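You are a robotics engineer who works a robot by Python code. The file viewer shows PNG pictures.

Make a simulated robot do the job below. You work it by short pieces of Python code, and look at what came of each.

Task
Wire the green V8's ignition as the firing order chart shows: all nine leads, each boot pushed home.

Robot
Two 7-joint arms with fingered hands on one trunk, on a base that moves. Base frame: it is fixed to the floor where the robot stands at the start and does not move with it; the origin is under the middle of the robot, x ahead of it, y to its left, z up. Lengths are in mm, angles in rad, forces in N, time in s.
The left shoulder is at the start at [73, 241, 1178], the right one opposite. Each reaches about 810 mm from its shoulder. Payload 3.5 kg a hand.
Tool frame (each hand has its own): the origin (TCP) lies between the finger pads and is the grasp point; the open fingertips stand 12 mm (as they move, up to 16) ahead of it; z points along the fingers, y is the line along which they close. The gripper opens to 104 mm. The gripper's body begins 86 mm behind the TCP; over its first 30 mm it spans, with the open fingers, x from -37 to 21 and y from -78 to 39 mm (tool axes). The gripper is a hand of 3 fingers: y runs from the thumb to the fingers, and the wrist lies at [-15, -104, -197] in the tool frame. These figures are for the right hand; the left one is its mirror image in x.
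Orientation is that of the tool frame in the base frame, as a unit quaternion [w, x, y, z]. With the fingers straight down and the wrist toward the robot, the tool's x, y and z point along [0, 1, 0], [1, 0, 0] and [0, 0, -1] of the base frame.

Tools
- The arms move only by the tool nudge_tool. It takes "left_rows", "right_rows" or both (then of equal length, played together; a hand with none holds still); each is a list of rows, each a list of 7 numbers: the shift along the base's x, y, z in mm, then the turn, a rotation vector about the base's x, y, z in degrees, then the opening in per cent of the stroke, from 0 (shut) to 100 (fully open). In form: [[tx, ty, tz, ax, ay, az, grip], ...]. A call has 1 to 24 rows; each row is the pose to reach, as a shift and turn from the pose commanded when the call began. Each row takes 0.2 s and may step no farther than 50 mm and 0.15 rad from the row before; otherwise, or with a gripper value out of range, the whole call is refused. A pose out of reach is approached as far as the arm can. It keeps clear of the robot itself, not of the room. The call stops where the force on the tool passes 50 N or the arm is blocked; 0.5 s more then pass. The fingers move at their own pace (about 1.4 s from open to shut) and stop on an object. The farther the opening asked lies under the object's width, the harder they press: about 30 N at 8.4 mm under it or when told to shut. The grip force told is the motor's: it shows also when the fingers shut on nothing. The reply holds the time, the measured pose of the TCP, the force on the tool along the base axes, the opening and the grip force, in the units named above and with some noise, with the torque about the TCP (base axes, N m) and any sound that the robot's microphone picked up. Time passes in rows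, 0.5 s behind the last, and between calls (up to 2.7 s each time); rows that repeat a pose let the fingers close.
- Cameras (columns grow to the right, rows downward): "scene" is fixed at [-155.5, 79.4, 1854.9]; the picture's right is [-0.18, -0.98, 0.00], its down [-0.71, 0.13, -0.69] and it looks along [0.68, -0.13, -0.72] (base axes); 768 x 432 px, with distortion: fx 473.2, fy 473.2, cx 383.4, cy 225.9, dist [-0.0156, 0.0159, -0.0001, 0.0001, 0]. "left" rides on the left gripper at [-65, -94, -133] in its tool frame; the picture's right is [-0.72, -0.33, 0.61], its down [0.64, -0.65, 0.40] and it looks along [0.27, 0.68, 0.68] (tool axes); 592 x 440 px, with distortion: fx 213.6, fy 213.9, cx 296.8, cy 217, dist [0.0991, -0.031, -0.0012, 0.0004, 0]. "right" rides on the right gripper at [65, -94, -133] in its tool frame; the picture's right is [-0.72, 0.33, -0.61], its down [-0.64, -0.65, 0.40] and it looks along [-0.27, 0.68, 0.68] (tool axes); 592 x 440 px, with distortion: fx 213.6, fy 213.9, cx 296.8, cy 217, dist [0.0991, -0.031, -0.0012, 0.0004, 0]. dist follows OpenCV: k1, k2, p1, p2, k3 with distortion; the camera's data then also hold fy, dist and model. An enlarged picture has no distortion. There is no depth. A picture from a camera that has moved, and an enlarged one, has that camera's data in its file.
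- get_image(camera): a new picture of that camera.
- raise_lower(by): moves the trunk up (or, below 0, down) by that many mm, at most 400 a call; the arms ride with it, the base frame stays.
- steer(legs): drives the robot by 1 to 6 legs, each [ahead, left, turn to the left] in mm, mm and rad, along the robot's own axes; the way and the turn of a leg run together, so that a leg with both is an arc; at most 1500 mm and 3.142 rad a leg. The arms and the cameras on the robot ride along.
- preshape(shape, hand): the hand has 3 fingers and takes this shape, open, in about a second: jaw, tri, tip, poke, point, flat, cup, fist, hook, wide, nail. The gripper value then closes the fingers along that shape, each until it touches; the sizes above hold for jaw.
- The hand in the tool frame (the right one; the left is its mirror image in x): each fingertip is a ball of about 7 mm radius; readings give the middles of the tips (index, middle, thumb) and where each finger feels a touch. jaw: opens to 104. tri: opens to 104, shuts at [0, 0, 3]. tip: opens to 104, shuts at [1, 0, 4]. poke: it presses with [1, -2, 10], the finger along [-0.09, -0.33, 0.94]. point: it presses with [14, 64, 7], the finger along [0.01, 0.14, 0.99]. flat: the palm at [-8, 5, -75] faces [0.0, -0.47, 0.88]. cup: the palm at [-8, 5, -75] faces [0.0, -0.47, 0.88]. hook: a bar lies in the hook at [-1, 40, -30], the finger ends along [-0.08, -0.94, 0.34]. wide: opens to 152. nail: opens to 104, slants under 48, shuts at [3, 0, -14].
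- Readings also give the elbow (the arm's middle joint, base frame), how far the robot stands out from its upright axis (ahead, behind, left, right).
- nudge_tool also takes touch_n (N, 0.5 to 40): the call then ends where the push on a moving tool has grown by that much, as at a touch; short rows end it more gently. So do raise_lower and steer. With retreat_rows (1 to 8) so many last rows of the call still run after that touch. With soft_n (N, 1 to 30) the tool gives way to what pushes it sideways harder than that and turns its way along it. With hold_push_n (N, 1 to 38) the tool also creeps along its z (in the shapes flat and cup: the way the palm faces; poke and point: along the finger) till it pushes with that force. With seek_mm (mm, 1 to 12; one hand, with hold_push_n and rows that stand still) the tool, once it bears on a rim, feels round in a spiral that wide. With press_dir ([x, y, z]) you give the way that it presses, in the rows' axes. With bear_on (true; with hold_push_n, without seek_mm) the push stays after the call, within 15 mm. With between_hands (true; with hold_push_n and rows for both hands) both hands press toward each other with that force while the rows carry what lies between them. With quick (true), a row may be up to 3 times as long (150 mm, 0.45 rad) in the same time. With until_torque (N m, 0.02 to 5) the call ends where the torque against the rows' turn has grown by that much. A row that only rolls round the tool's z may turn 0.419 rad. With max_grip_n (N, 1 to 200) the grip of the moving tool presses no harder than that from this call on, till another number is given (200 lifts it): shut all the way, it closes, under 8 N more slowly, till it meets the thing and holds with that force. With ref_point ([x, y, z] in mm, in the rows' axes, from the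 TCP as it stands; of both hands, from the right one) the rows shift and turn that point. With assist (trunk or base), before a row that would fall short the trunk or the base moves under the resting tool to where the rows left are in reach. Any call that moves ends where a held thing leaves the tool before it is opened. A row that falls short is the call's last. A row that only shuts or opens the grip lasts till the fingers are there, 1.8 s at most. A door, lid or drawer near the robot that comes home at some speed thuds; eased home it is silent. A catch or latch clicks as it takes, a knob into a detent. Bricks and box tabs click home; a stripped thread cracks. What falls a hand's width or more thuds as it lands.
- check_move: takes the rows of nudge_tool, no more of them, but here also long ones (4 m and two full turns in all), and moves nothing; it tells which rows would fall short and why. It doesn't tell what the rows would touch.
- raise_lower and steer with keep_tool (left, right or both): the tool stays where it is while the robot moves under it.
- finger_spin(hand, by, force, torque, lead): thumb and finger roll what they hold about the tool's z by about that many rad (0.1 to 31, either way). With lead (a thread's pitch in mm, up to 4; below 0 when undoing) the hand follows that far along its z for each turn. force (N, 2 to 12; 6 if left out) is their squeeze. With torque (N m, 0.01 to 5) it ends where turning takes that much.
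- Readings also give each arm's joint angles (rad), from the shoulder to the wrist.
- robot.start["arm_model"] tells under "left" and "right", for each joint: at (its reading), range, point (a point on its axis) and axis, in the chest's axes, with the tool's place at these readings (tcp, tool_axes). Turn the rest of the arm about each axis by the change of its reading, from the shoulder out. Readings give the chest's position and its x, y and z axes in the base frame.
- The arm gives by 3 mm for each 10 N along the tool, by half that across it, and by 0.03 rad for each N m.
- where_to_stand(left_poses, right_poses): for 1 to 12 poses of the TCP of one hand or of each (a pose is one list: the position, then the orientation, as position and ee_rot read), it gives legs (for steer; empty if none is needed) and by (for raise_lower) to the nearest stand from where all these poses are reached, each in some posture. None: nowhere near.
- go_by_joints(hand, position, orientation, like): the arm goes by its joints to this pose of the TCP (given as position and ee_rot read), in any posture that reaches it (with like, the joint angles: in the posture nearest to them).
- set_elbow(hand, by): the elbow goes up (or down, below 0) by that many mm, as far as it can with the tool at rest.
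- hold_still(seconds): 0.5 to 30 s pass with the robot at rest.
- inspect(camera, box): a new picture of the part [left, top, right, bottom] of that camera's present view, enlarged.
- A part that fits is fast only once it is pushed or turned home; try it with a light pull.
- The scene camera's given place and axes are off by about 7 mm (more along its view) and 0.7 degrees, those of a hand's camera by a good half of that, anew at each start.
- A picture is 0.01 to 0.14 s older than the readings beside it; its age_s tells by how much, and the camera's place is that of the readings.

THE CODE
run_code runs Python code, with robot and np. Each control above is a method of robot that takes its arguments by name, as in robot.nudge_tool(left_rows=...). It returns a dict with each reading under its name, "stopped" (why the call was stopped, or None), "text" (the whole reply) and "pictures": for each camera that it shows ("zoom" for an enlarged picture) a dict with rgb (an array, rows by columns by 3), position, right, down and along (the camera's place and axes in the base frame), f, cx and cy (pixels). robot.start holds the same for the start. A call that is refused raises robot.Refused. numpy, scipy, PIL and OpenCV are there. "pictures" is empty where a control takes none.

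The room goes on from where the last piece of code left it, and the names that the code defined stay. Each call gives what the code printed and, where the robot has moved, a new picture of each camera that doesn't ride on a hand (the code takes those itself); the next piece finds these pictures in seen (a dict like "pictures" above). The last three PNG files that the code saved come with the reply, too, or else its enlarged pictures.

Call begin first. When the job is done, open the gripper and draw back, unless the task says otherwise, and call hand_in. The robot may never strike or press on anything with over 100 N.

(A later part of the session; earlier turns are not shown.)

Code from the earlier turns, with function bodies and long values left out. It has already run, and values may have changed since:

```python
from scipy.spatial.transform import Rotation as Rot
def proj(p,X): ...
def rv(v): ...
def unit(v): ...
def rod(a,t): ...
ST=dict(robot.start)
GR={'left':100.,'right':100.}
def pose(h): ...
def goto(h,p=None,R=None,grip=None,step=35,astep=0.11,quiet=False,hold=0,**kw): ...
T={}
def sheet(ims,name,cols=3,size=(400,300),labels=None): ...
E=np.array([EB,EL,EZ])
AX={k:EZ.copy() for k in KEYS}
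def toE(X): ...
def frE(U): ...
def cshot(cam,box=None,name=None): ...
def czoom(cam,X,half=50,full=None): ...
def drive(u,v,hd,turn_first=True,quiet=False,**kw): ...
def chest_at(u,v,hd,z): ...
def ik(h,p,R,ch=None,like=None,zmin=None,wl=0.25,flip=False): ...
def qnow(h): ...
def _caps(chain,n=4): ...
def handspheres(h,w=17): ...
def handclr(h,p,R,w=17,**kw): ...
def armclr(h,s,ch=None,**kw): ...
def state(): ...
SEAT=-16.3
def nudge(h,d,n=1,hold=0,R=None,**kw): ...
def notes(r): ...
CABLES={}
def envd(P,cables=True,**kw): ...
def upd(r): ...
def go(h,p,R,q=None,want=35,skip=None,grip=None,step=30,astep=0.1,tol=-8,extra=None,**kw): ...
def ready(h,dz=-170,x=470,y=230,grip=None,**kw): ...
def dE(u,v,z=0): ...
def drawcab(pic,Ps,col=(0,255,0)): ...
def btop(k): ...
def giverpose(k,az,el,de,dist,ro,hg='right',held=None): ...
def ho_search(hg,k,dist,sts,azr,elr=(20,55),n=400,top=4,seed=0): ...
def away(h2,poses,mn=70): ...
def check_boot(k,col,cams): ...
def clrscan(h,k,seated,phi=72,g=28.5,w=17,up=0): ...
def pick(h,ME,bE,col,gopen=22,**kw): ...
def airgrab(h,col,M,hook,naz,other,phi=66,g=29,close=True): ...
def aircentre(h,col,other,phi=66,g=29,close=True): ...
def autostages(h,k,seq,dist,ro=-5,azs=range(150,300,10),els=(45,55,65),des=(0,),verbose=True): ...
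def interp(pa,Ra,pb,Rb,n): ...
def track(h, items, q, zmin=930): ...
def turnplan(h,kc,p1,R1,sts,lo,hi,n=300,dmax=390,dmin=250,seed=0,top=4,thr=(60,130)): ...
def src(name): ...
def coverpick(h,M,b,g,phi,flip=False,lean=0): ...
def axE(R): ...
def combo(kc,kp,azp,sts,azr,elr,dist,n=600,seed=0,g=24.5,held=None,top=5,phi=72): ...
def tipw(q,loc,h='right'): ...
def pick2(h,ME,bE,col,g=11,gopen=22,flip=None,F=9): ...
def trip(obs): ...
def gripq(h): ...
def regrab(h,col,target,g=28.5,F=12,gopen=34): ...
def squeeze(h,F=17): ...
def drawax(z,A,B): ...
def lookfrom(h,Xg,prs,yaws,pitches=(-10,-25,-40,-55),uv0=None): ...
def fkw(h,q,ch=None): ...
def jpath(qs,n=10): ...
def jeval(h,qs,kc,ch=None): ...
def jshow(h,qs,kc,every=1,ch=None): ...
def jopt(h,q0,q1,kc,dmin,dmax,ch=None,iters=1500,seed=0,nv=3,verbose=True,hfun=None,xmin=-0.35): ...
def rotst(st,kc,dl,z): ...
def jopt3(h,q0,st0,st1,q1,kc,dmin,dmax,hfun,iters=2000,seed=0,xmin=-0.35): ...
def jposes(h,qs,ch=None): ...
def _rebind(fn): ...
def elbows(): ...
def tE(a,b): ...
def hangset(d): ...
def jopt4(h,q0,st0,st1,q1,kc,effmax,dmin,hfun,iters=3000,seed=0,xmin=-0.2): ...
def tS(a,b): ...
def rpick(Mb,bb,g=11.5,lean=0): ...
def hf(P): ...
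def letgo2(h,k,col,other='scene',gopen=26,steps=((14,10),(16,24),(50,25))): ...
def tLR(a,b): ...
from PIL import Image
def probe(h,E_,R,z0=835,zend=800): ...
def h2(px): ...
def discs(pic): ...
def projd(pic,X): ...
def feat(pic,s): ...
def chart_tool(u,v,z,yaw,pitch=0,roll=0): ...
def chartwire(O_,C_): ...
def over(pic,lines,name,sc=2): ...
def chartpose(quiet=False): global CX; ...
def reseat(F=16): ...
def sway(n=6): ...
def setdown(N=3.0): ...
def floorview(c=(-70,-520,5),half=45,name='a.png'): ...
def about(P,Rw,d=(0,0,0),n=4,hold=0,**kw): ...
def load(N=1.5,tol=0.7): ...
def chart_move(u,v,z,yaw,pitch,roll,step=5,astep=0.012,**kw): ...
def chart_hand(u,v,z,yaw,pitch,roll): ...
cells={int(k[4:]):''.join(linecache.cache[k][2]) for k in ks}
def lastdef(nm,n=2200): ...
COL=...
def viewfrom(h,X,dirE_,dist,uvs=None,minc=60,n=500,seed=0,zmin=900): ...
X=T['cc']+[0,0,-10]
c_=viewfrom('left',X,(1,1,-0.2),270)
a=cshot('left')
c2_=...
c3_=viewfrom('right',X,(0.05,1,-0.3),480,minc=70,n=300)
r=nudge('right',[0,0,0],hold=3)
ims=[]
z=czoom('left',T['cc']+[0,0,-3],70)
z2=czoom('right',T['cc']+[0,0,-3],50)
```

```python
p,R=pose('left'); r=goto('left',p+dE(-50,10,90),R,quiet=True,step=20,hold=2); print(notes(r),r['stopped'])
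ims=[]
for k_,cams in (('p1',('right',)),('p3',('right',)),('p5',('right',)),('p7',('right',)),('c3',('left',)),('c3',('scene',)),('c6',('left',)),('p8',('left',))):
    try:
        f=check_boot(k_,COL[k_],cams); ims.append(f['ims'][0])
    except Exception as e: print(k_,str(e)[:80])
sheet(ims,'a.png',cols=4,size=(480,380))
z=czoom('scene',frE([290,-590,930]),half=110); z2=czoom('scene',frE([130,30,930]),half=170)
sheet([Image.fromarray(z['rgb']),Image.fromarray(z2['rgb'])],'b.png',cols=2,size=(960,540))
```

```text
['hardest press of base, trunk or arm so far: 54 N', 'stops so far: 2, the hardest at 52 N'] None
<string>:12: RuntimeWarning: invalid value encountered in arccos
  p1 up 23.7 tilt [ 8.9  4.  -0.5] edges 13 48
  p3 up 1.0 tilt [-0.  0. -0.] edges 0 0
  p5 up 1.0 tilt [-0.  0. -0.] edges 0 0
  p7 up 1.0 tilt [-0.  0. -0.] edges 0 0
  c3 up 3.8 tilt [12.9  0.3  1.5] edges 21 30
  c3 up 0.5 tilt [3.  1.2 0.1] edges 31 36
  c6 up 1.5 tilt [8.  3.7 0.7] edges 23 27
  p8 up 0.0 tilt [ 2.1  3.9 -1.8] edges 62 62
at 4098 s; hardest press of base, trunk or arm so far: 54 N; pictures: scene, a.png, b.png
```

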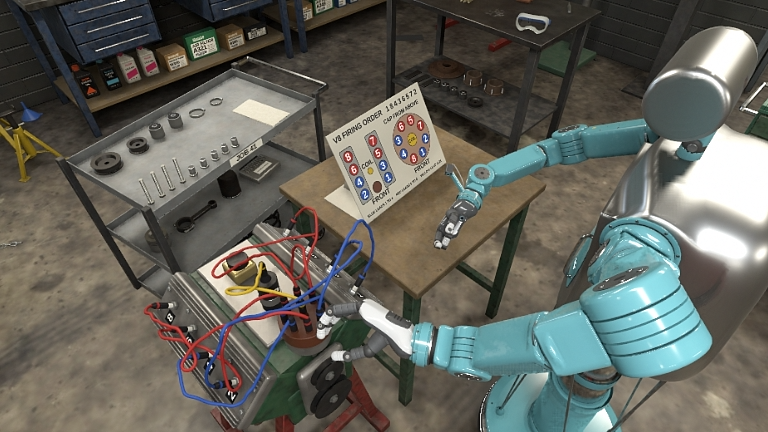

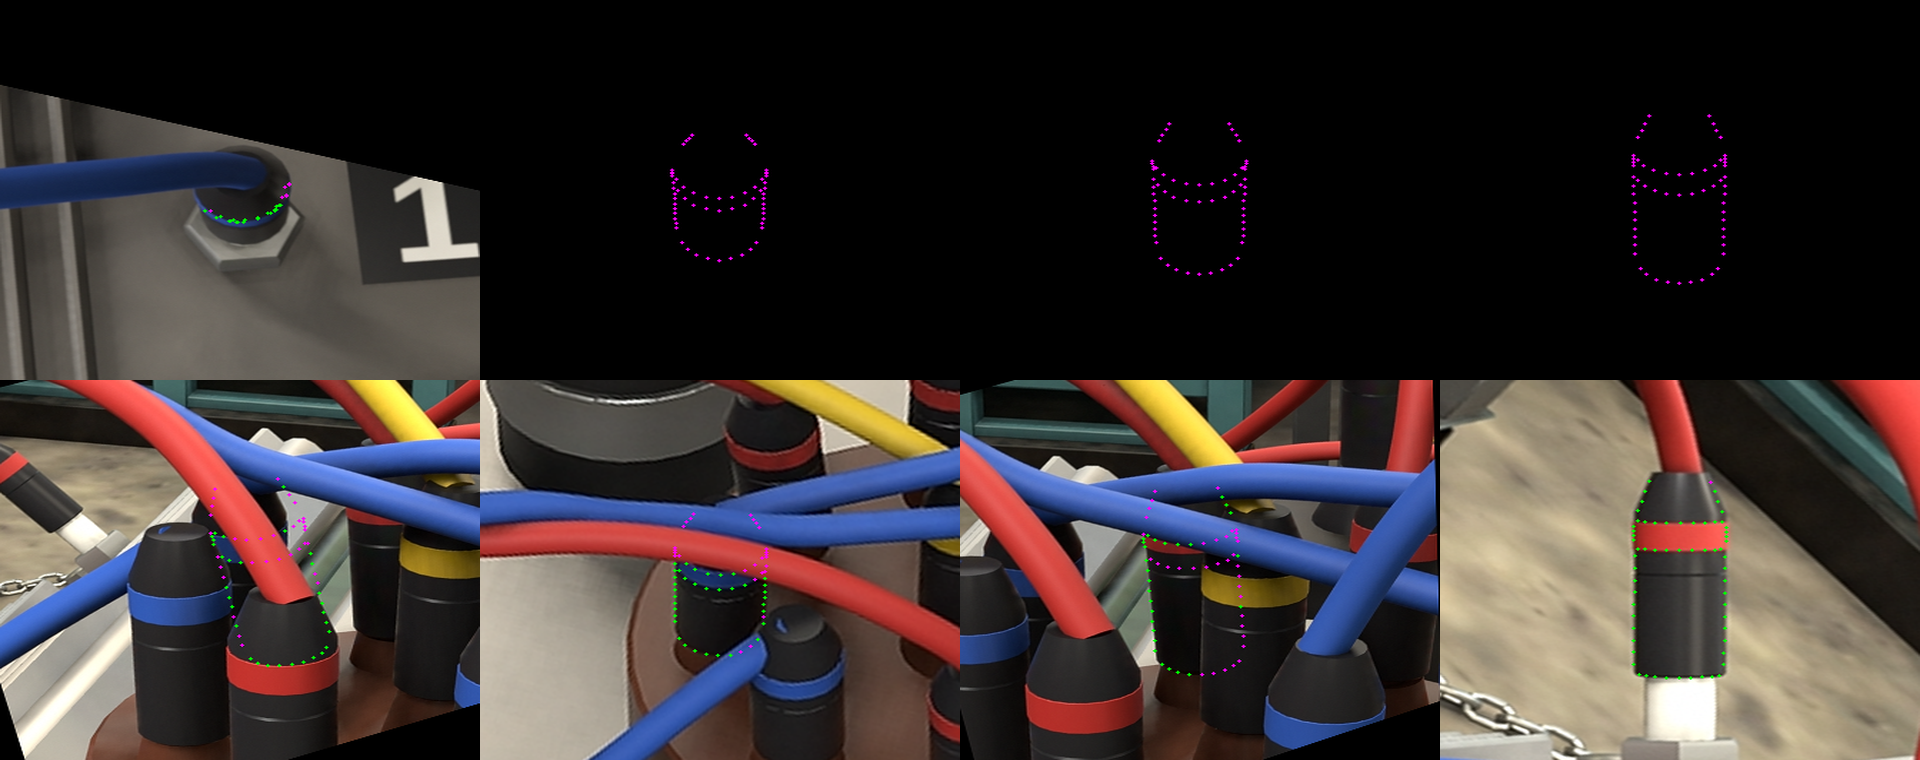

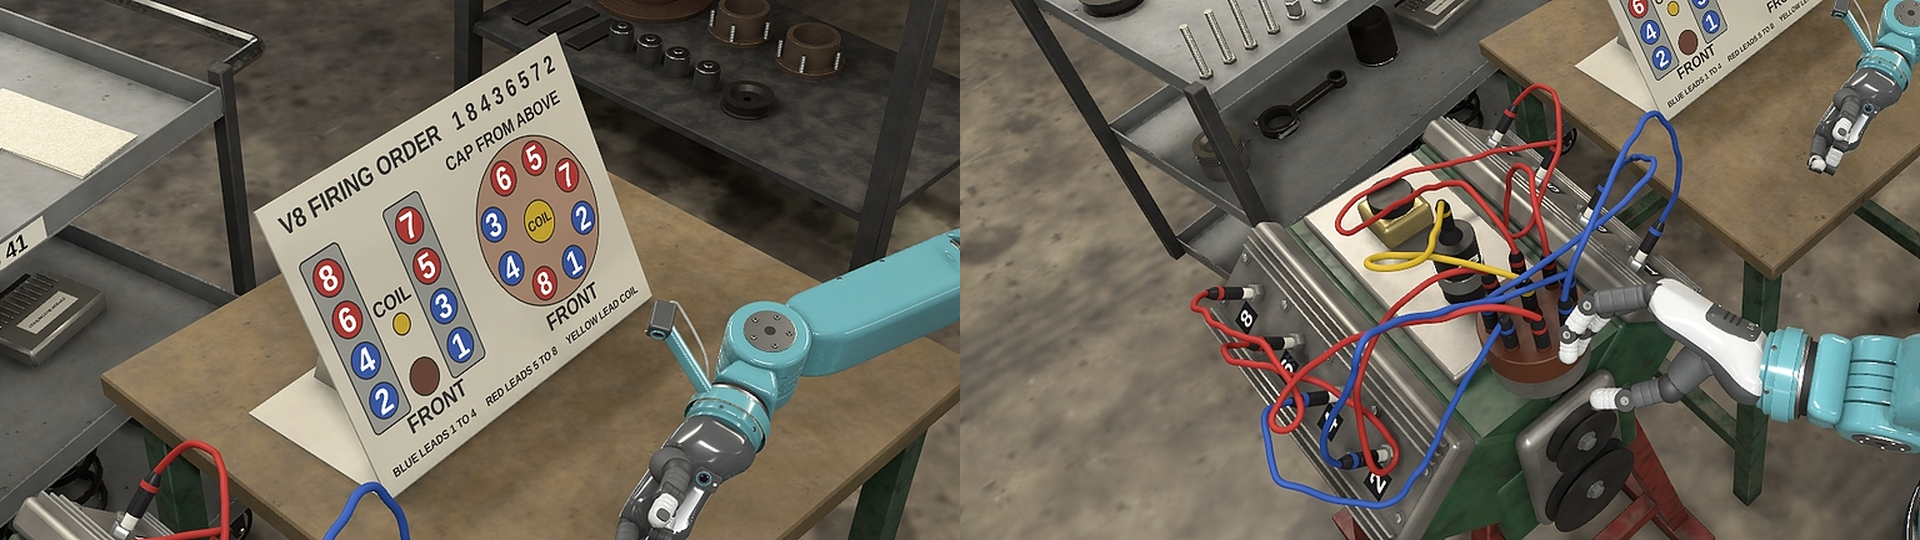

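```python
c5_=viewfrom('right',T['p5']+AX['p5']*5,(1,0.28,-0.3),520,minc=70,n=400)
print('left'); c6_=viewfrom('left',T['c3']+[0,0,-5],(1,-0.6,-0.3),380,minc=80,n=400)
```

```text
-0.39 [ -92. -414.  922.] [ 1.4 -0.2 -2.1  1.6  0.3 -1.8  2.1] 108 265 (210, 120)
-0.39 [ -99. -408.  906.] [ 1.3 -0.2 -2.   1.6  0.3 -1.8  2.2] 96 257 (210, 120)
-0.39 [ -99. -408.  905.] [ 1.3 -0.2 -2.   1.6  0.3 -1.8  2.2] 95 257 (210, 120)
left
0.13 [-163.  136. 1138.] [-0.7  1.7 -0.2  1.  -2.2 -1.5  2. ] 170 334 (380, 120)
0.11 [-153.  152. 1138.] [-0.7  1.7 -0.1  1.  -2.3 -1.4  2.2] 173 334 (380, 120)
0.09 [-180.  109. 1131.] [-0.7  1.6 -0.2  1.  -2.4 -1.5  1.8] 165 335 (380, 120)
at 4098 s; hardest press of base, trunk or arm so far: 54 N; pictures: none, as the robot has not moved
```

```python
p,R=pose('right'); r=goto('right',p+dE(-10,-120,90),R,quiet=True,step=30); print(r['stopped'])
r=ready('right',dz=-60,x=400,y=300); print(r['stopped'])
c5_=viewfrom('left',T['p5']+AX['p5']*5,(1,0.2,-0.38),520,minc=70,n=400)
state()
```

```text
None
None
0.21 [-151. -246.  878.] [ 0.4  1.1 -1.2  2.2 -0.2 -1.1  2.4] 115 264 (380, 120)
0.21 [-151. -245.  878.] [ 0.4  1.1 -1.2  2.2 -0.2 -1.1  2.4] 116 264 (380, 120)
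0.21 [-129. -207.  917.] [ 0.3  1.1 -1.1  2.2 -0.6 -1.3  2.6] 109 275 (420, 200)
t 4105 stance [-508. -551.    8.] chest z 1275.6
  L E [-213.1   77.9 1176.3] F [0.4, -0.3, 0.7] w 28.3 gf 0.0 q [ 0.28  2.29 -1.06  2.32 -0.73 -1.06  2.14]
  R E [ -70.3 -789.4 1216.1] F [-0.2, 0.0, 0.4] w 29.8 gf 0.0 q [ 1.47  1.62 -0.96  2.34  1.57 -1.01  0.38]
at 4105 s; hardest press of base, trunk or arm so far: 54 N; pictures: scene
```

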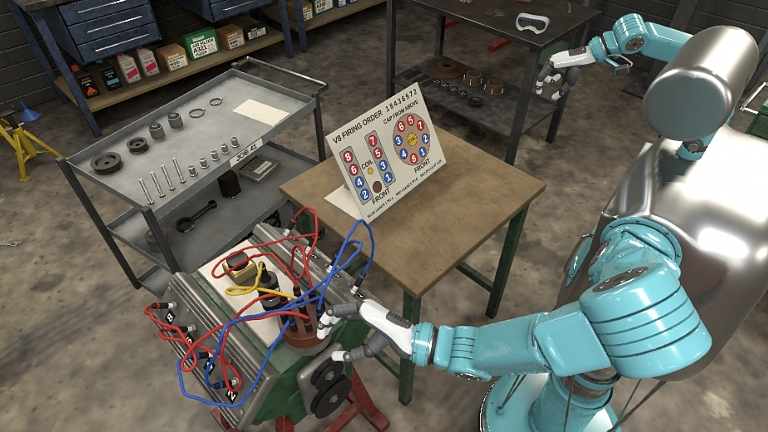

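```python
r=drive(-620,-740,8,turn_first=False,quiet=True); r=nudge('left',[0,0,0],hold=3); state()
ims=[]
print(np.round(toE(cshot('left')['position'])))
for k_ in ('p1','p3','p5','p7'):
    try:
        f=check_boot(k_,COL[k_],('left',)); ims.append(f['ims'][0])
    except Exception as e: print(k_,str(e)[:80])
r=drive(-620,-230,-14,turn_first=False,quiet=True); r=nudge('left',[0,0,0],hold=3); state()
print(np.round(toE(cshot('left')['position'])))
for k_ in ('c3','c4','p2','p4','p6','p8'):
    try:
        f=check_boot(k_,COL[k_],('left',)); ims.append(f['ims'][0])
    except Exception as e: print(k_,str(e)[:80])
sheet(ims,'a.png',cols=5,size=(390,330))
```

```text
t 4108 stance [-622. -742.    8.] chest z 1276.3
  L E [-325.4 -112.5 1175.8] F [0.2, -0.3, -0.1] w 28.3 gf 0.1 q [ 0.28  2.29 -1.06  2.32 -0.73 -1.06  2.14]
  R E [-181.5 -980.2 1214.6] F [-0.1, 0.0, 0.3] w 29.8 gf 0.0 q [ 1.47  1.62 -0.96  2.34  1.58 -1.01  0.38]
[-442. -250. 1142.]
  p1 up -1.7 tilt [3.2 5.5 3.5] edges 9 21
  p3 up 0.6 tilt [ 3.3  0.3 -1.4] edges 61 63
  p5 up 1.5 tilt [ 2.3  0.6 -0.8] edges 61 63
  p7 up 0.2 tilt [2.8 1.9 0.2] edges 30 30
t 4114 stance [-620. -240.  -13.] chest z 1275.0
  L E [-111.9  233.3 1175.8] F [0.1, 0.3, -0.3] w 28.3 gf 0.1 q [ 0.28  2.29 -1.06  2.32 -0.73 -1.06  2.14]
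  R E [-300.6 -624.3 1215.4] F [-0.2, 0.1, 0.9] w 29.8 gf 0.0 q [ 1.47  1.62 -0.96  2.34  1.58 -1.01  0.38]
[-271.  149. 1141.]
  c3 up 0.6 tilt [0.5 0.3 0. ] edges 31 34
  c4 up 19.4 tilt [-0.6  4.7  0.2] edges 6 6
  p2 up 1.0 tilt [ 0. -0. -0.] edges 0 0
  p4 up 0.0 tilt [ 1.2  1.6 -0.6] edges 46 48
  p6 up -0.1 tilt [ 0.6  4.3 -2.9] edges 38 39
  p8 up -0.4 tilt [ 3.   4.2 -1.5] edges 41 42
at 4114 s; hardest press of base, trunk or arm so far: 54 N; pictures: scene, a.png
```

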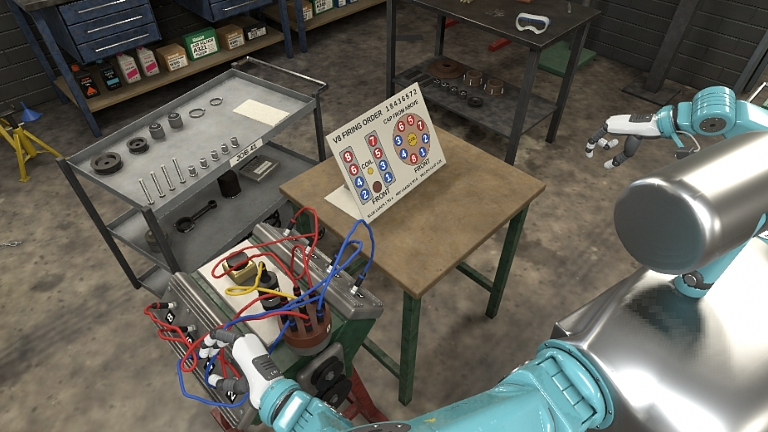

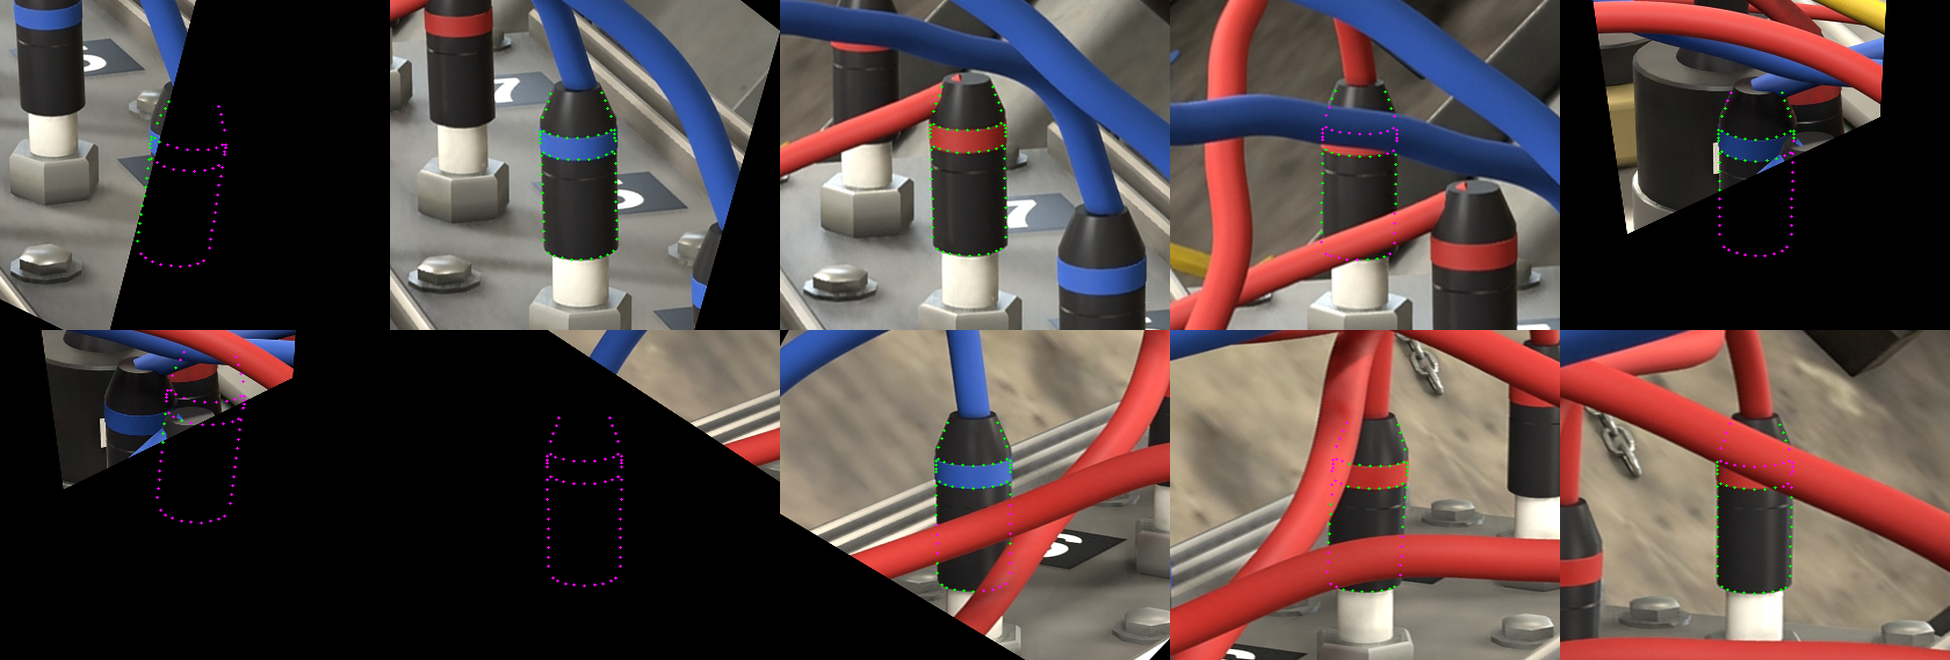

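```python
from scipy.ndimage import map_coordinates, gaussian_filter1d
def ceramic(k,cam,show=None,offs=(-2.5,-1.25,0,1.25,2.5)):
    z=czoom(cam,T[k]+AX[k]*(-15),50 if cam!='scene' else 64); a=AX[k]; vd=unit(z['position']-T[k]); e=unit(vd-a*(vd@a)); t=np.cross(a,e); th=np.arcsin(vd@a)
    hs=np.arange(-40,-5,0.05); L=[]; g=z['rgb'].astype(float).min(axis=2); st=[]
    for o in np.arange(-12,12.01,0.1):
        uv=np.array([proj(z,T[k]+a*h+t*o+e*5.5) for h in (hs[0],hs[-1])]).reshape(2,2); P=uv[0]+(uv[1]-uv[0])*((hs-hs[0])/(hs[-1]-hs[0]))[:,None]
        st.append(np.stack([map_coordinates(z['rgb'][...,c].astype(float),[P[:,1],P[:,0]],order=1) for c in range(3)],-1))
    im=np.array(st).transpose(1,0,2)[::-1]; im=np.array(Image.fromarray(im.astype(np.uint8)).resize((im.shape[1]*1,im.shape[0]//2)))
    return im,np.degrees(th)
try:
    print(np.array(proj(cshot('scene'),T['p5'])))
except Exception as ex: print(ex); lastdef('proj')
for i,c in cells.items():
    if "'p5'" in c and i<200: print(i,[l.strip()[:110] for l in c.split('\n') if "'p5'" in l][:2])
```

```text
[[312.543 241.927]]
4 ["'p5':[L(712,259),(s1,(449,112)),Rr(424,159)],"]
7 ["'p5':[L(712,261),L1(761,339),Rr(422,159),R1(382,257)],"]
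10 ["def capture(h,keys=('cc','coil','p1','p3','p5','p7','p2','p4','p6','p8')):"]
18 ["sob=[(s1,'p1',(618,256)),(s1,'p3',(530,183)),(s1,'p5',(448,116)),(s1,'p7',(372,52)),(s1,'coil',(269,219)),(s1,"]
23 ["check_term('left',['p3','p5','p7'],a)"]
85 ["for o in plan2('right','p5',FR3,held=nominal('right'),top=8): print(o)"]
89 ["for o in plan2('right','p5',[(-376,-204,0,z) for z in (1200,1260,1320)],top=6,like=qnow('right')): print(o)", "p,R=inspose('right','p5',30,60); print(toE(p),E@R)"]
93 ["p,R=inspose('right','p5',45,60); print(ik('right',p,R,like=qnow('right')))", "sheet([f['ims'][0],cshot('right')['rgb'],look('left',T['p5']+[0,0,60],90)],'a.png',3,(480,400))"]
94 ["p,R=inspose('right','p5',45,34); goto('right',p,R,step=10,quiet=True,hold=2)", "f,d,ok=align('right','p5',45,'red','left'); print(ok)"]
95 ["up,F0=descend('right','p5',d)", "f=boot_on('left','p5','red',up); print('boot up',f['up'],f['tilt'],f['n'])"]
96 ["snap=collar('right','p5',45,'red',6.8,F0); print('snap',snap)", "f,nl=release('right','p5','red')"]
97 ["p,R=inspose('right','p5',45,-3); goto('right',p,R,step=6,quiet=True)", "snap,f=collar('right','p5',45,'red',6.5,F0,'left',regrip=False); print('snap',snap)"]
98 ["p,R=inspose('right','p5',45,14); print(handclr('right',p,R,104,skip='p5')); goto('right',p,R,step=8,quiet=True", "f=stand_fit('right','p5','red',6.5,'left')"]
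99 ["snap,f=collar('right','p5',45,'red',6.8,None,'left'); print('snap',snap)", "sheet(f['ims']+[termview('right','p5',22),termview('left','p5',22)],'a.png',4,(360,360))"]
100 ["f=stand_fit('right','p5','red',1,'left')", "sheet(f['ims']+[termview('left','p5',8)],'a.png',3,(360,360))"]
101 ["f=pulltest('right','p5',45,'red','left')"]
102 ["SEATED.add('p5')", "a=AX['p5']; pt,Rt=pose('right'); nl=unit(Rt[:,2]-a*(Rt[:,2]@a)); print(E@nl)"]
at 4114 s; hardest press of base, trunk or arm so far: 54 N; pictures: none, as the robot has not moved
```

```python
lastdef('pulltest',900); lastdef('reseat',1200); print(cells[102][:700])
r=drive(-700,-500,0,turn_first=False,quiet=True)
def strips(keys,cam):
    out=[]
    for k_ in keys:
        im,th=ceramic(k_,cam); I=Image.fromarray(im); 
        from PIL import ImageDraw
        D=ImageDraw.Draw(I); D.text((3,3),'%s %s %.0f'%(k_,cam,th),fill=(0,255,0))
        prof=im[:,100:140].astype(float).min(axis=2).mean(axis=1); dp=np.gradient(gaussian_filter1d(prof,1.5))
        y0=np.argmax(dp[:220]); seg=dp[y0+50:y0+170]; y1=y0+50+np.argmin(seg)
        D.line([(0,y0),(40,y0)],fill=(0,255,0)); D.line([(0,y1),(40,y1)],fill=(255,0,255))
        print(k_,cam,'view %.0f'%th,'mouth h %.2f'%(-5-y0*0.1+2.5*np.tan(np.radians(th))),'bare %.2f'%((y1-y0)*0.1+2.5*np.tan(np.radians(th))))
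        out.append(np.array(I))
    return np.hstack(out)
Image.fromarray(strips(['p1','p3','p5','p7','p2','p4','p6','p8'],'scene')).save('a.png')
```

```text
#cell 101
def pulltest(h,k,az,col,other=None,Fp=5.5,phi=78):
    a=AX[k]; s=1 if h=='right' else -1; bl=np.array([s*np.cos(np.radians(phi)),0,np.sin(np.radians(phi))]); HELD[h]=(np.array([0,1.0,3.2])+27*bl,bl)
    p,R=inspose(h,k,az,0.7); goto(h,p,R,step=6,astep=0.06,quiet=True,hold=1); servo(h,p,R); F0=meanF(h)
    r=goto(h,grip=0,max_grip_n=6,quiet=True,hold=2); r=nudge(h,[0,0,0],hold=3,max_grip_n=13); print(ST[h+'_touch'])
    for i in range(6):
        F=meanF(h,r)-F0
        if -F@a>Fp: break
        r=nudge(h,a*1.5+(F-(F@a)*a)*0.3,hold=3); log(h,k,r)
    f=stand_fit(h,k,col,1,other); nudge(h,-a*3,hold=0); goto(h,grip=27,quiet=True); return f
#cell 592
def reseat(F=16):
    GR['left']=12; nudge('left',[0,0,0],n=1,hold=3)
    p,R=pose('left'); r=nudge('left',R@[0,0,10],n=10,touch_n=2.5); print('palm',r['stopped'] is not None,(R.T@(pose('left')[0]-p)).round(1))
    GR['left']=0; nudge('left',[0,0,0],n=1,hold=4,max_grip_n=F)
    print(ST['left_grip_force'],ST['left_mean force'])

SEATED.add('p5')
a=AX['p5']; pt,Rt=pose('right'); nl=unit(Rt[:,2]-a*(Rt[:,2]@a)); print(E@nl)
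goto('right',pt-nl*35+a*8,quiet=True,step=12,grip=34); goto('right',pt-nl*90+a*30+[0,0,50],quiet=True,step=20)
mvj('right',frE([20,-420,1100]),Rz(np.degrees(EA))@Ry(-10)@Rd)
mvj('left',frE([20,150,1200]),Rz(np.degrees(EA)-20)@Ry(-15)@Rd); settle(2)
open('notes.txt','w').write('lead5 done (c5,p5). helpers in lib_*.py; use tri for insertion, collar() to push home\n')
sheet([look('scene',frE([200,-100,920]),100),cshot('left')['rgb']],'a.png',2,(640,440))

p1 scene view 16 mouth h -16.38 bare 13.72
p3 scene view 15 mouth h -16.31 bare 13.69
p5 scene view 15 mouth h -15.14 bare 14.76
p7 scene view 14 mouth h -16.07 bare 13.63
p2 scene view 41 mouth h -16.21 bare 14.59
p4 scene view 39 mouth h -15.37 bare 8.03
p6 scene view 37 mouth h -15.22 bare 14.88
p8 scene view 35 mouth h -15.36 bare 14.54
at 4117 s; hardest press of base, trunk or arm so far: 54 N; pictures: scene, a.png
```

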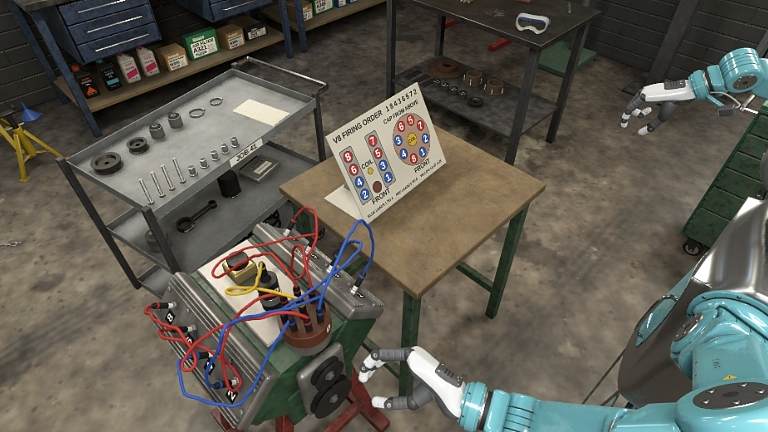

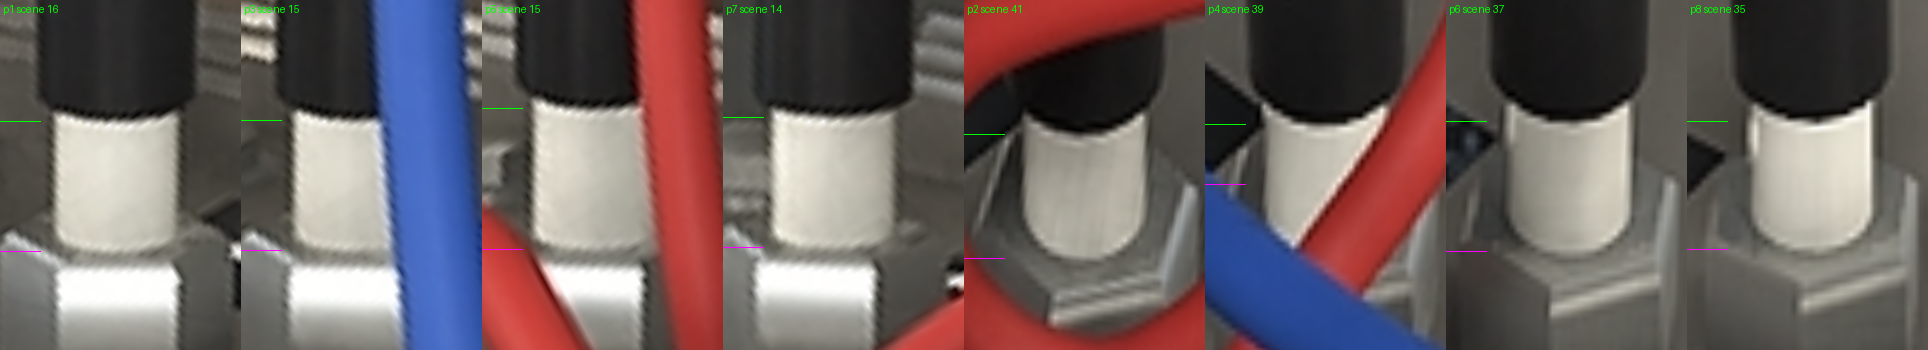

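```python
r=drive(-640,-760,8,turn_first=False,quiet=True); r=nudge('left',[0,0,0],hold=3)
zs=czoom('scene',frE([190,-150,930]),half=95); zl=czoom('left',frE([200,-200,930]),half=75); al=cshot('left')
sheet([drawcab(p_,[CABLES[x] for x in ('5','7','3','1')]) for p_ in (zs,zl)],'a.png',cols=2,size=(960,660))
sheet([Image.fromarray(p_['rgb']) for p_ in (zs,zl)],'b.png',cols=2,size=(960,660))
for x in ('5','7'): print(x,np.round([toE(q) for q in CABLES[x][::max(1,len(CABLES[x])//14)]]).tolist())
```

```text
5 [[40.0, -16.0, 997.0], [70.0, -18.0, 1036.0], [100.0, -18.0, 1048.0], [125.0, -25.0, 1028.0], [150.0, -11.0, 1028.0], [175.0, 6.0, 1037.0], [200.0, 17.0, 980.0], [220.0, 29.0, 958.0], [256.0, 72.0, 916.0], [276.0, 77.0, 907.0], [294.0, 68.0, 903.0], [304.0, 50.0, 904.0], [307.0, 25.0, 905.0], [303.0, -2.0, 906.0], [296.0, -30.0, 905.0], [287.0, -59.0, 903.0], [278.0, -88.0, 899.0], [270.0, -117.0, 894.0], [263.0, -146.0, 889.0], [257.0, -174.0, 882.0], [251.0, -201.0, 875.0], [245.0, -228.0, 868.0]]
7 [[16.0, -40.0, 997.0], [30.0, -52.0, 1025.0], [59.0, -67.0, 1030.0], [121.0, -90.0, 1020.0], [157.0, -110.0, 982.0], [166.0, -104.0, 850.0], [185.0, -167.0, 889.0], [215.0, -207.0, 911.0], [270.0, -245.0, 927.0], [331.0, -245.0, 895.0], [345.0, -228.0, 865.0]]
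at 4120 s; hardest press of base, trunk or arm so far: 54 N; pictures: scene, a.png, b.png
```

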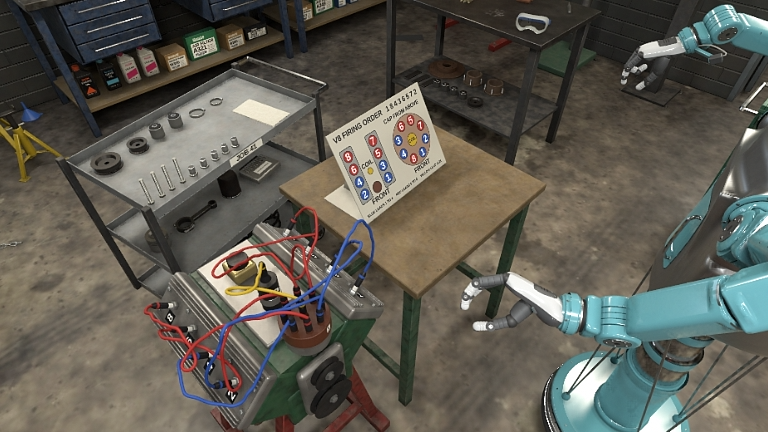

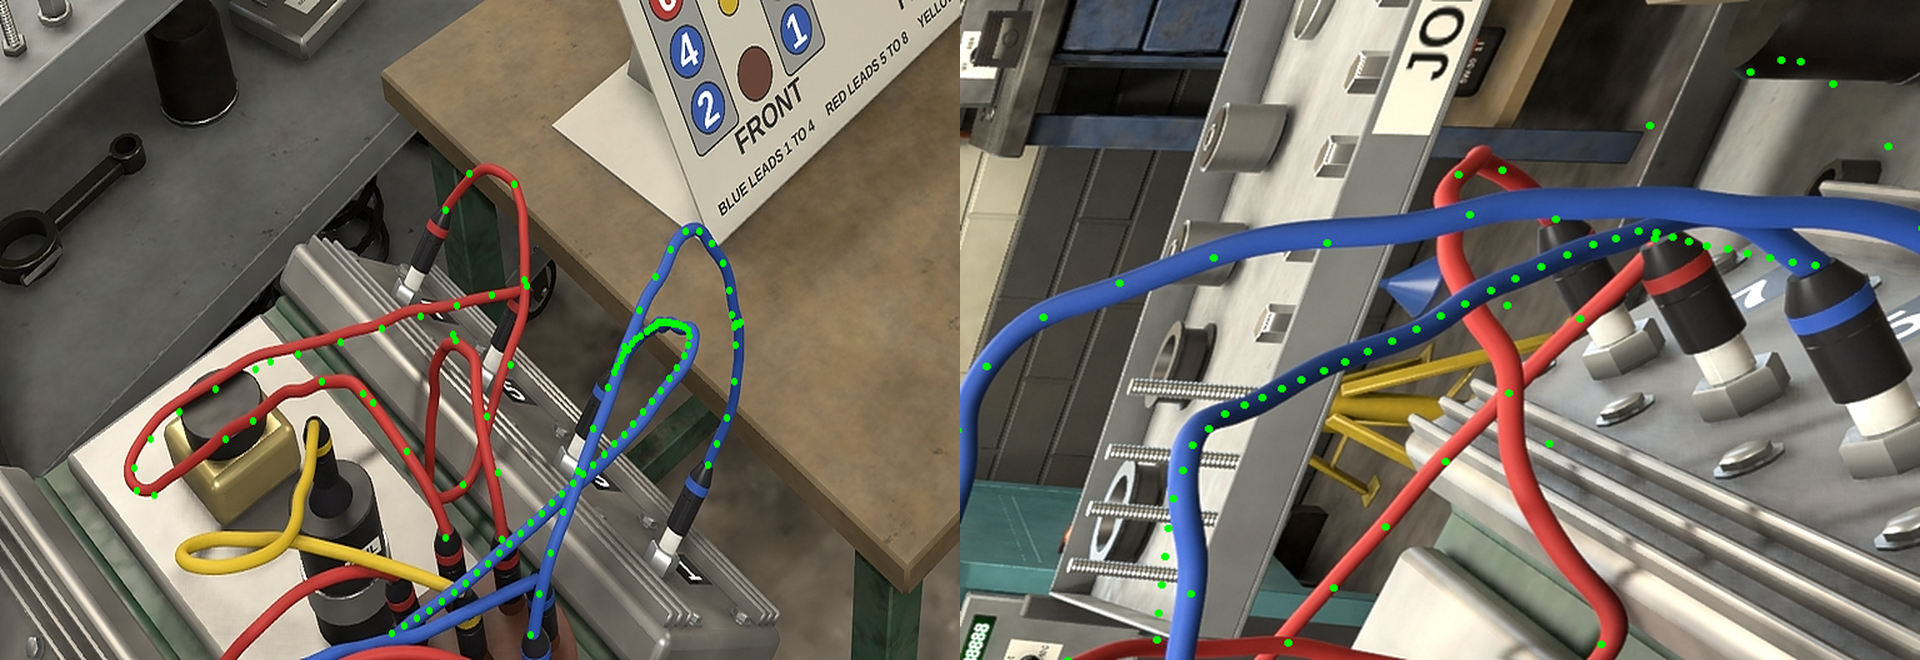

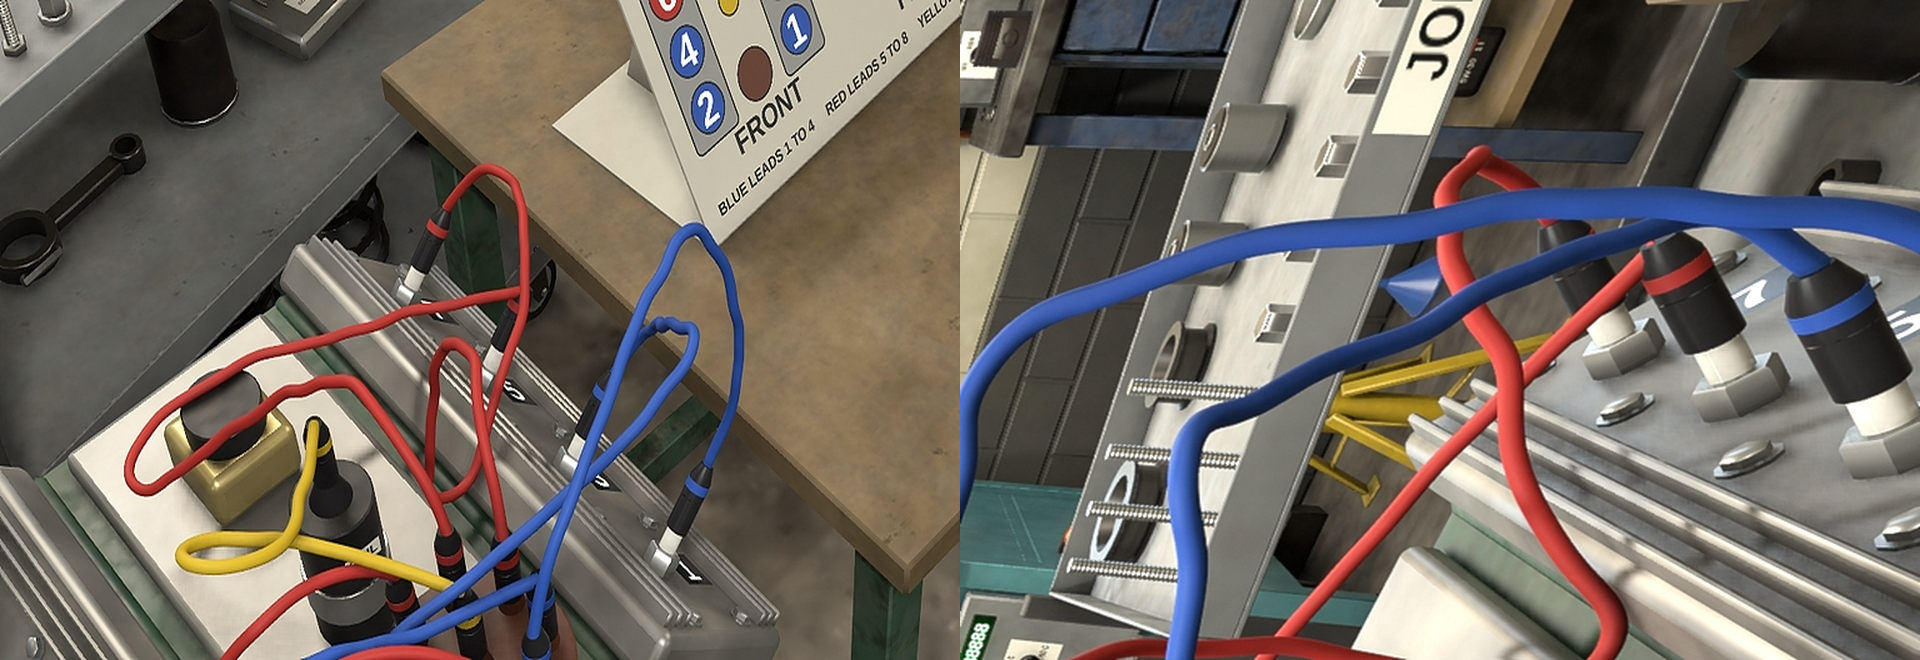

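```python
r=upd(robot.preshape(shape='poke',hand='right')); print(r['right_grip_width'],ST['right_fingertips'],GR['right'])
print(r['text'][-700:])
lastdef('handspheres',1300); lastdef('envd',1200); lastdef('armclr',700)
```

```text
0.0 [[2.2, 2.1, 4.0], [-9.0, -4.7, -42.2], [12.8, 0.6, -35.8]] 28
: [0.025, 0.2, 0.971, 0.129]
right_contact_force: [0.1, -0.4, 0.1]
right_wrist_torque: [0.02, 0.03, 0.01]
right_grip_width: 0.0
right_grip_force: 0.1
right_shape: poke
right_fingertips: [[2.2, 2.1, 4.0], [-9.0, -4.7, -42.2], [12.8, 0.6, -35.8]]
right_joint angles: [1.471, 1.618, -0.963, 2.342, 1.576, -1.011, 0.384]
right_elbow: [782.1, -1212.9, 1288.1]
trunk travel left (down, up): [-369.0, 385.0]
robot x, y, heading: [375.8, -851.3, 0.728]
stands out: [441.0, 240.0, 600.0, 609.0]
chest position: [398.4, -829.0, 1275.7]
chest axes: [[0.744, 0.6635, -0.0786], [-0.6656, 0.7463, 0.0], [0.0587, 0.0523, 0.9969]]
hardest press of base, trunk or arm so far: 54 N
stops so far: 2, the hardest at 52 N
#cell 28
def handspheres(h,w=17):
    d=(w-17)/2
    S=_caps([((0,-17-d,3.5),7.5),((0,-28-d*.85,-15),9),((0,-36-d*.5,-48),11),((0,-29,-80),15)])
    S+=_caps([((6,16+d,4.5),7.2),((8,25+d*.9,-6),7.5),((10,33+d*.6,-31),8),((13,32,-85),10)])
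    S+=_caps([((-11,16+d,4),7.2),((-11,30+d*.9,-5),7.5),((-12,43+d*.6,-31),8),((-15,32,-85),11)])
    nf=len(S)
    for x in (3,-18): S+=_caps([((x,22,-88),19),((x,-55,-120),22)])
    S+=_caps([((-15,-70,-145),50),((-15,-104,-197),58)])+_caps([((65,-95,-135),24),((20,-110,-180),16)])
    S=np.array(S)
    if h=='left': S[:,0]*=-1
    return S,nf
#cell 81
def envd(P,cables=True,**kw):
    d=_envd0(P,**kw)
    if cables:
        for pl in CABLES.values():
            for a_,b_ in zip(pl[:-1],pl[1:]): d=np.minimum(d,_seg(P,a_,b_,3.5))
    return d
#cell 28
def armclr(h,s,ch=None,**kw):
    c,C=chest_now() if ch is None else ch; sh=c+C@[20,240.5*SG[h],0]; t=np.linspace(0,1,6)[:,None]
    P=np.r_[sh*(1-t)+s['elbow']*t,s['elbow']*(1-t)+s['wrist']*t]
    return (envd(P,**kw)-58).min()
at 4122 s; hardest press of base, trunk or arm so far: 54 N; pictures: scene
```

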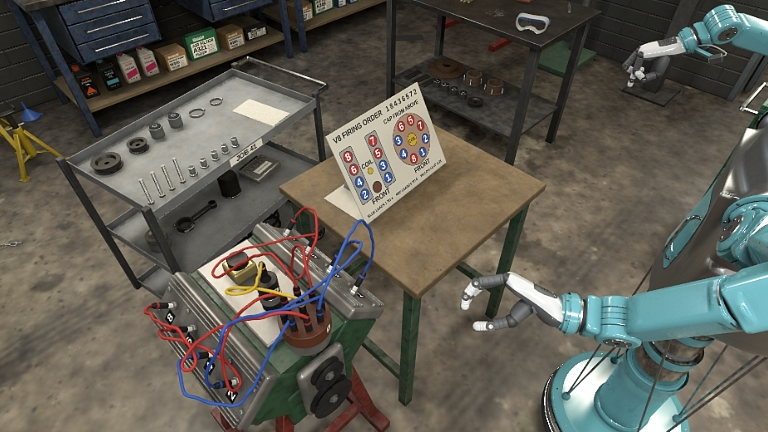

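```python
print('chart test',envd(np.array([frE([290,-600,930]),frE([290,-370,930]),frE([200,-600,930]),frE([375,-390,1065])])))
_hs0=globals().get('_hs0',handspheres)
POKE={'right':True}
def handspheres(h,w=17):
    if not POKE.get(h): return _hs0(h,w)
    S=_caps([((2.2,2.1,4),7.2),((4,13,-14),8),((8,27,-42),9),((13,32,-85),10)])
    S+=_caps([((-9,-4.7,-42),8),((-10,10,-30),9),((-12,32,-42),9),((-15,32,-85),11)])
    S+=_caps([((12.8,0.6,-35.8),8),((10,-20,-38),10),((2,-38,-55),13),((0,-29,-80),15)])
    nf=len(S)
    for x in (3,-18): S+=_caps([((x,22,-88),19),((x,-55,-120),22)])
    S+=_caps([((-15,-70,-145),50),((-15,-104,-197),58)])+_caps([((65,-95,-135),24),((20,-110,-180),16)])
    return np.array(S),nf
a=AX['p5']; TOP=T['p5']+a*(SEAT+1.1+43); print('btop',btop('p5'),toE(TOP))
TIP=np.array([2.2,2.1,4.0]); FD=unit(np.array([-0.09,-0.33,0.94]))
C5=CABLES.pop('5'); CABLES['5']=C5[:-6] if len(C5)>30 else C5[:-2]
rng=np.random.default_rng(0); cand=[]
sts=[(u,v,hd,z) for u in (-380,-420) for v in (-250,-350,-450) for hd in (0,12) for z in (1180,1240,1280)]
for i in range(1500):
    fd=unit(-a+rng.normal(size=3)*0.22)
    tilt=np.degrees(np.arccos(-fd@a))
    if tilt>22: continue
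    R=rod(fd,rng.uniform(-np.pi,np.pi))@Rot.align_vectors([fd],[FD])[0].as_matrix(); p=TOP+a*7-R@TIP
    S,nf=handspheres('right'); 
    d=np.minimum(envd(p+S[:,:3]@R.T,skip='p5'),envd(p-fd*50+S[:,:3]@R.T,skip='p5'))-S[:,3]
    cf,cb=d[1:nf].min(),d[nf:].min()
    if cf<14 or cb<30: continue
    st=sts[rng.integers(len(sts))]; ch=chest_at(*st); s=ik('right',p,R,ch,zmin=950)
    if s is None: continue
    ca=armclr('right',s,ch)
    if ca<40: continue
    cand.append((min(s['score'],0.35)+min(cf,25)/100+min(cb,60)/300-tilt/150,st,p,R,fd,s,cf,cb,ca,tilt))
cand.sort(key=lambda x:-x[0]); print(len(cand))
for c in cand[:6]: print(round(float(c[0]),2),c[1],np.round(E@c[4],2),axE(c[3]),np.round(c[5]['q'],1),round(float(c[5]['score']),2),np.round(c[6:]))
```

```text
chart test [10.489 12.924 89.99   3.823]
btop [ 244.61  -228.123  865.762] [ 244.61  -227.487  865.126]
10
0.62 (-380, -450, 12, 1180) [-0.12  0.79 -0.6 ] [[0.32, 0.53, 0.78], [0.92, -0.37, -0.12], [0.22, 0.76, -0.61]] [ 1.   0.1 -1.2  1.2  0.1 -0.9  2.2] 0.42 [22. 35. 42. 10.]
0.59 (-420, -350, 0, 1180) [-0.18  0.72 -0.67] [[0.26, 0.63, 0.73], [0.95, -0.3, -0.08], [0.17, 0.72, -0.67]] [ 1.2  0.  -1.4  1.   0.5 -0.7  1.9] 0.37 [19. 36. 50. 10.]
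0.55 (-380, -350, 0, 1240) [-0.18  0.66 -0.73] [[-0.06, 0.66, 0.75], [0.99, -0.08, 0.14], [0.15, 0.74, -0.65]] [ 1.   0.  -1.3  0.9  0.1 -0.3  1.9] 0.4 [16. 34. 62. 10.]
0.54 (-380, -450, 12, 1240) [-0.22  0.67 -0.71] [[0.06, 0.67, 0.74], [0.99, -0.13, 0.04], [0.12, 0.73, -0.67]] [ 1.1  0.  -1.3  0.9  0.1 -0.5  2.1] 0.39 [17. 31. 63. 13.]
0.51 (-380, -250, 12, 1240) [-0.21  0.78 -0.59] [[0.57, 0.52, 0.63], [0.81, -0.47, -0.35], [0.12, 0.71, -0.69]] [ 0.9  0.5 -1.1  1.5  0.5 -1.   2.1] 0.44 [15. 33. 69. 14.]
0.51 (-380, -350, 12, 1280) [-0.25  0.72 -0.64] [[0.47, 0.61, 0.64], [0.88, -0.39, -0.27], [0.09, 0.69, -0.72]] [ 1.   0.2 -1.2  1.1  0.4 -0.8  2. ] 0.43 [15. 33. 69. 15.]
at 4122 s; hardest press of base, trunk or arm so far: 54 N; pictures: none, as the robot has not moved
```

```python
def evalpoke(R,st):
    fd=R@FD; tilt=np.degrees(np.arccos(np.clip(-fd@a,-1,1))); p=TOP+a*7-R@TIP; S,nf=handspheres('right')
    d=np.minimum(envd(p+S[:,:3]@R.T,skip='p5'),envd(p-fd*50+S[:,:3]@R.T,skip='p5'))-S[:,3]; cf,cb=d[1:nf].min(),d[nf:].min()
    ch=chest_at(*st); s=ik('right',p,R,ch,zmin=950)
    if s is None: return None
    ca=armclr('right',s,ch)
    return (min(s['score'],0.38)+min(cf,26)/100+min(cb,55)/150+min(ca,60)/400-max(tilt-8,0)/100,st,p,R,fd,s,cf,cb,ca,tilt)
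best=evalpoke(cand[0][3],cand[0][1])
for i in range(500):
    R=rv(rng.normal(size=3)*0.06)@best[3]; st=tuple(np.clip(np.array(best[1])+rng.normal(size=4)*[8,25,3,15],[-430,-500,-5,1170],[-385,-200,20,1300]))
    c=evalpoke(R,st)
    if c and c[0]>best[0]: best=c
c=best; print(round(float(c[0]),2),np.round(c[1]),np.round(toE(c[2])),np.round(E@c[4],2),axE(c[3]),np.round(c[5]['q'],1),round(float(c[5]['score']),2),np.round(c[6:]),'elbow',np.round(toE(c[5]['elbow'])),'wrist',np.round(toE(c[5]['wrist'])))
pk,Rk,fdk=c[2],c[3],c[4]
for back,fw in ((50,0),(80,0),(80,60),(100,150),(100,250)):
    pp=pk-fdk*back+dE(-fw,-fw*0.3,0); s=ik('right',pp,Rk,chest_at(*c[1]),like=c[5]['q'],wl=0.2,zmin=950)
    print(back,fw,np.round(toE(pp)),np.round(handclr('right',pp,Rk)),s and (round(float(s['score']),2),np.round(s['q'],1)))
```

```text
0.98 [-391. -428.   14. 1191.] [ 241. -236.  870.] [-0.05  0.78 -0.62] [[-0.0, 0.55, 0.83], [0.96, -0.23, 0.16], [0.28, 0.8, -0.53]] [ 0.9  0.2 -1.1  1.3 -0.3 -0.7  2.3] 0.43 [26. 35. 43.  7.] elbow [ -42. -625.  981.] wrist [  86. -378.  946.]
50 0 [ 244. -275.  901.] [21. 35.] (0.39, array([ 0.9,  0.4, -1.2,  1.5, -0.2, -0.7,  2.2]))
80 0 [ 246. -299.  920.] [33. 38.] (0.38, array([ 1. ,  0.5, -1.2,  1.6, -0.1, -0.8,  2.3]))
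80 60 [ 186. -317.  920.] [75. 92.] (0.33, array([ 0.8,  0.5, -1.1,  1.8, -0.2, -0.9,  2.2]))
100 150 [  97. -359.  932.] [ 75. 136.] (0.19, array([ 0.7,  0.7, -1.1,  2.2, -0.3, -1.1,  2.2]))
100 250 [  -3. -389.  932.] [115. 139.] (-0.73, array([ 0.3,  0.7, -1.2,  2.5, -0.6, -1.2,  2.2]))
at 4122 s; hardest press of base, trunk or arm so far: 54 N; pictures: none, as the robot has not moved
```

```python
stp=tuple(best[1]); qk=best[5]['q']
p,R=pose('left'); r=goto('left',p+dE(0,-60,150),R,quiet=True,step=30); print(r['stopped'])
r=drive(-620,-490,stp[2],turn_first=False,quiet=True)
ppre=frE([-90,-450,1130]); s=ik('right',ppre,Rk,like=qk,wl=0.2,zmin=950); print(np.round(s['q'],1),s['score'],qnow('right'))
r=go('right',ppre,Rk,q=s['q'],want=60,tol=10); print(notes(r)); state(); print(ST['right_fingertips'])
```

```text
None
[ 0.8  0.7 -0.8  2.3  0.2 -1.2  1.9] 0.16032655512576996 [ 1.471  1.618 -0.963  2.342  1.574 -1.011  0.384]
Traceback (most recent call last):
  File "code719", line 5, in <module>
    r=go('right',ppre,Rk,q=s['q'],want=60,tol=10); print(notes(r)); state(); print(ST['right_fingertips'])
RuntimeError: no clear route: 0.0
at 4126 s; hardest press of base, trunk or arm so far: 54 N; pictures: scene
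```

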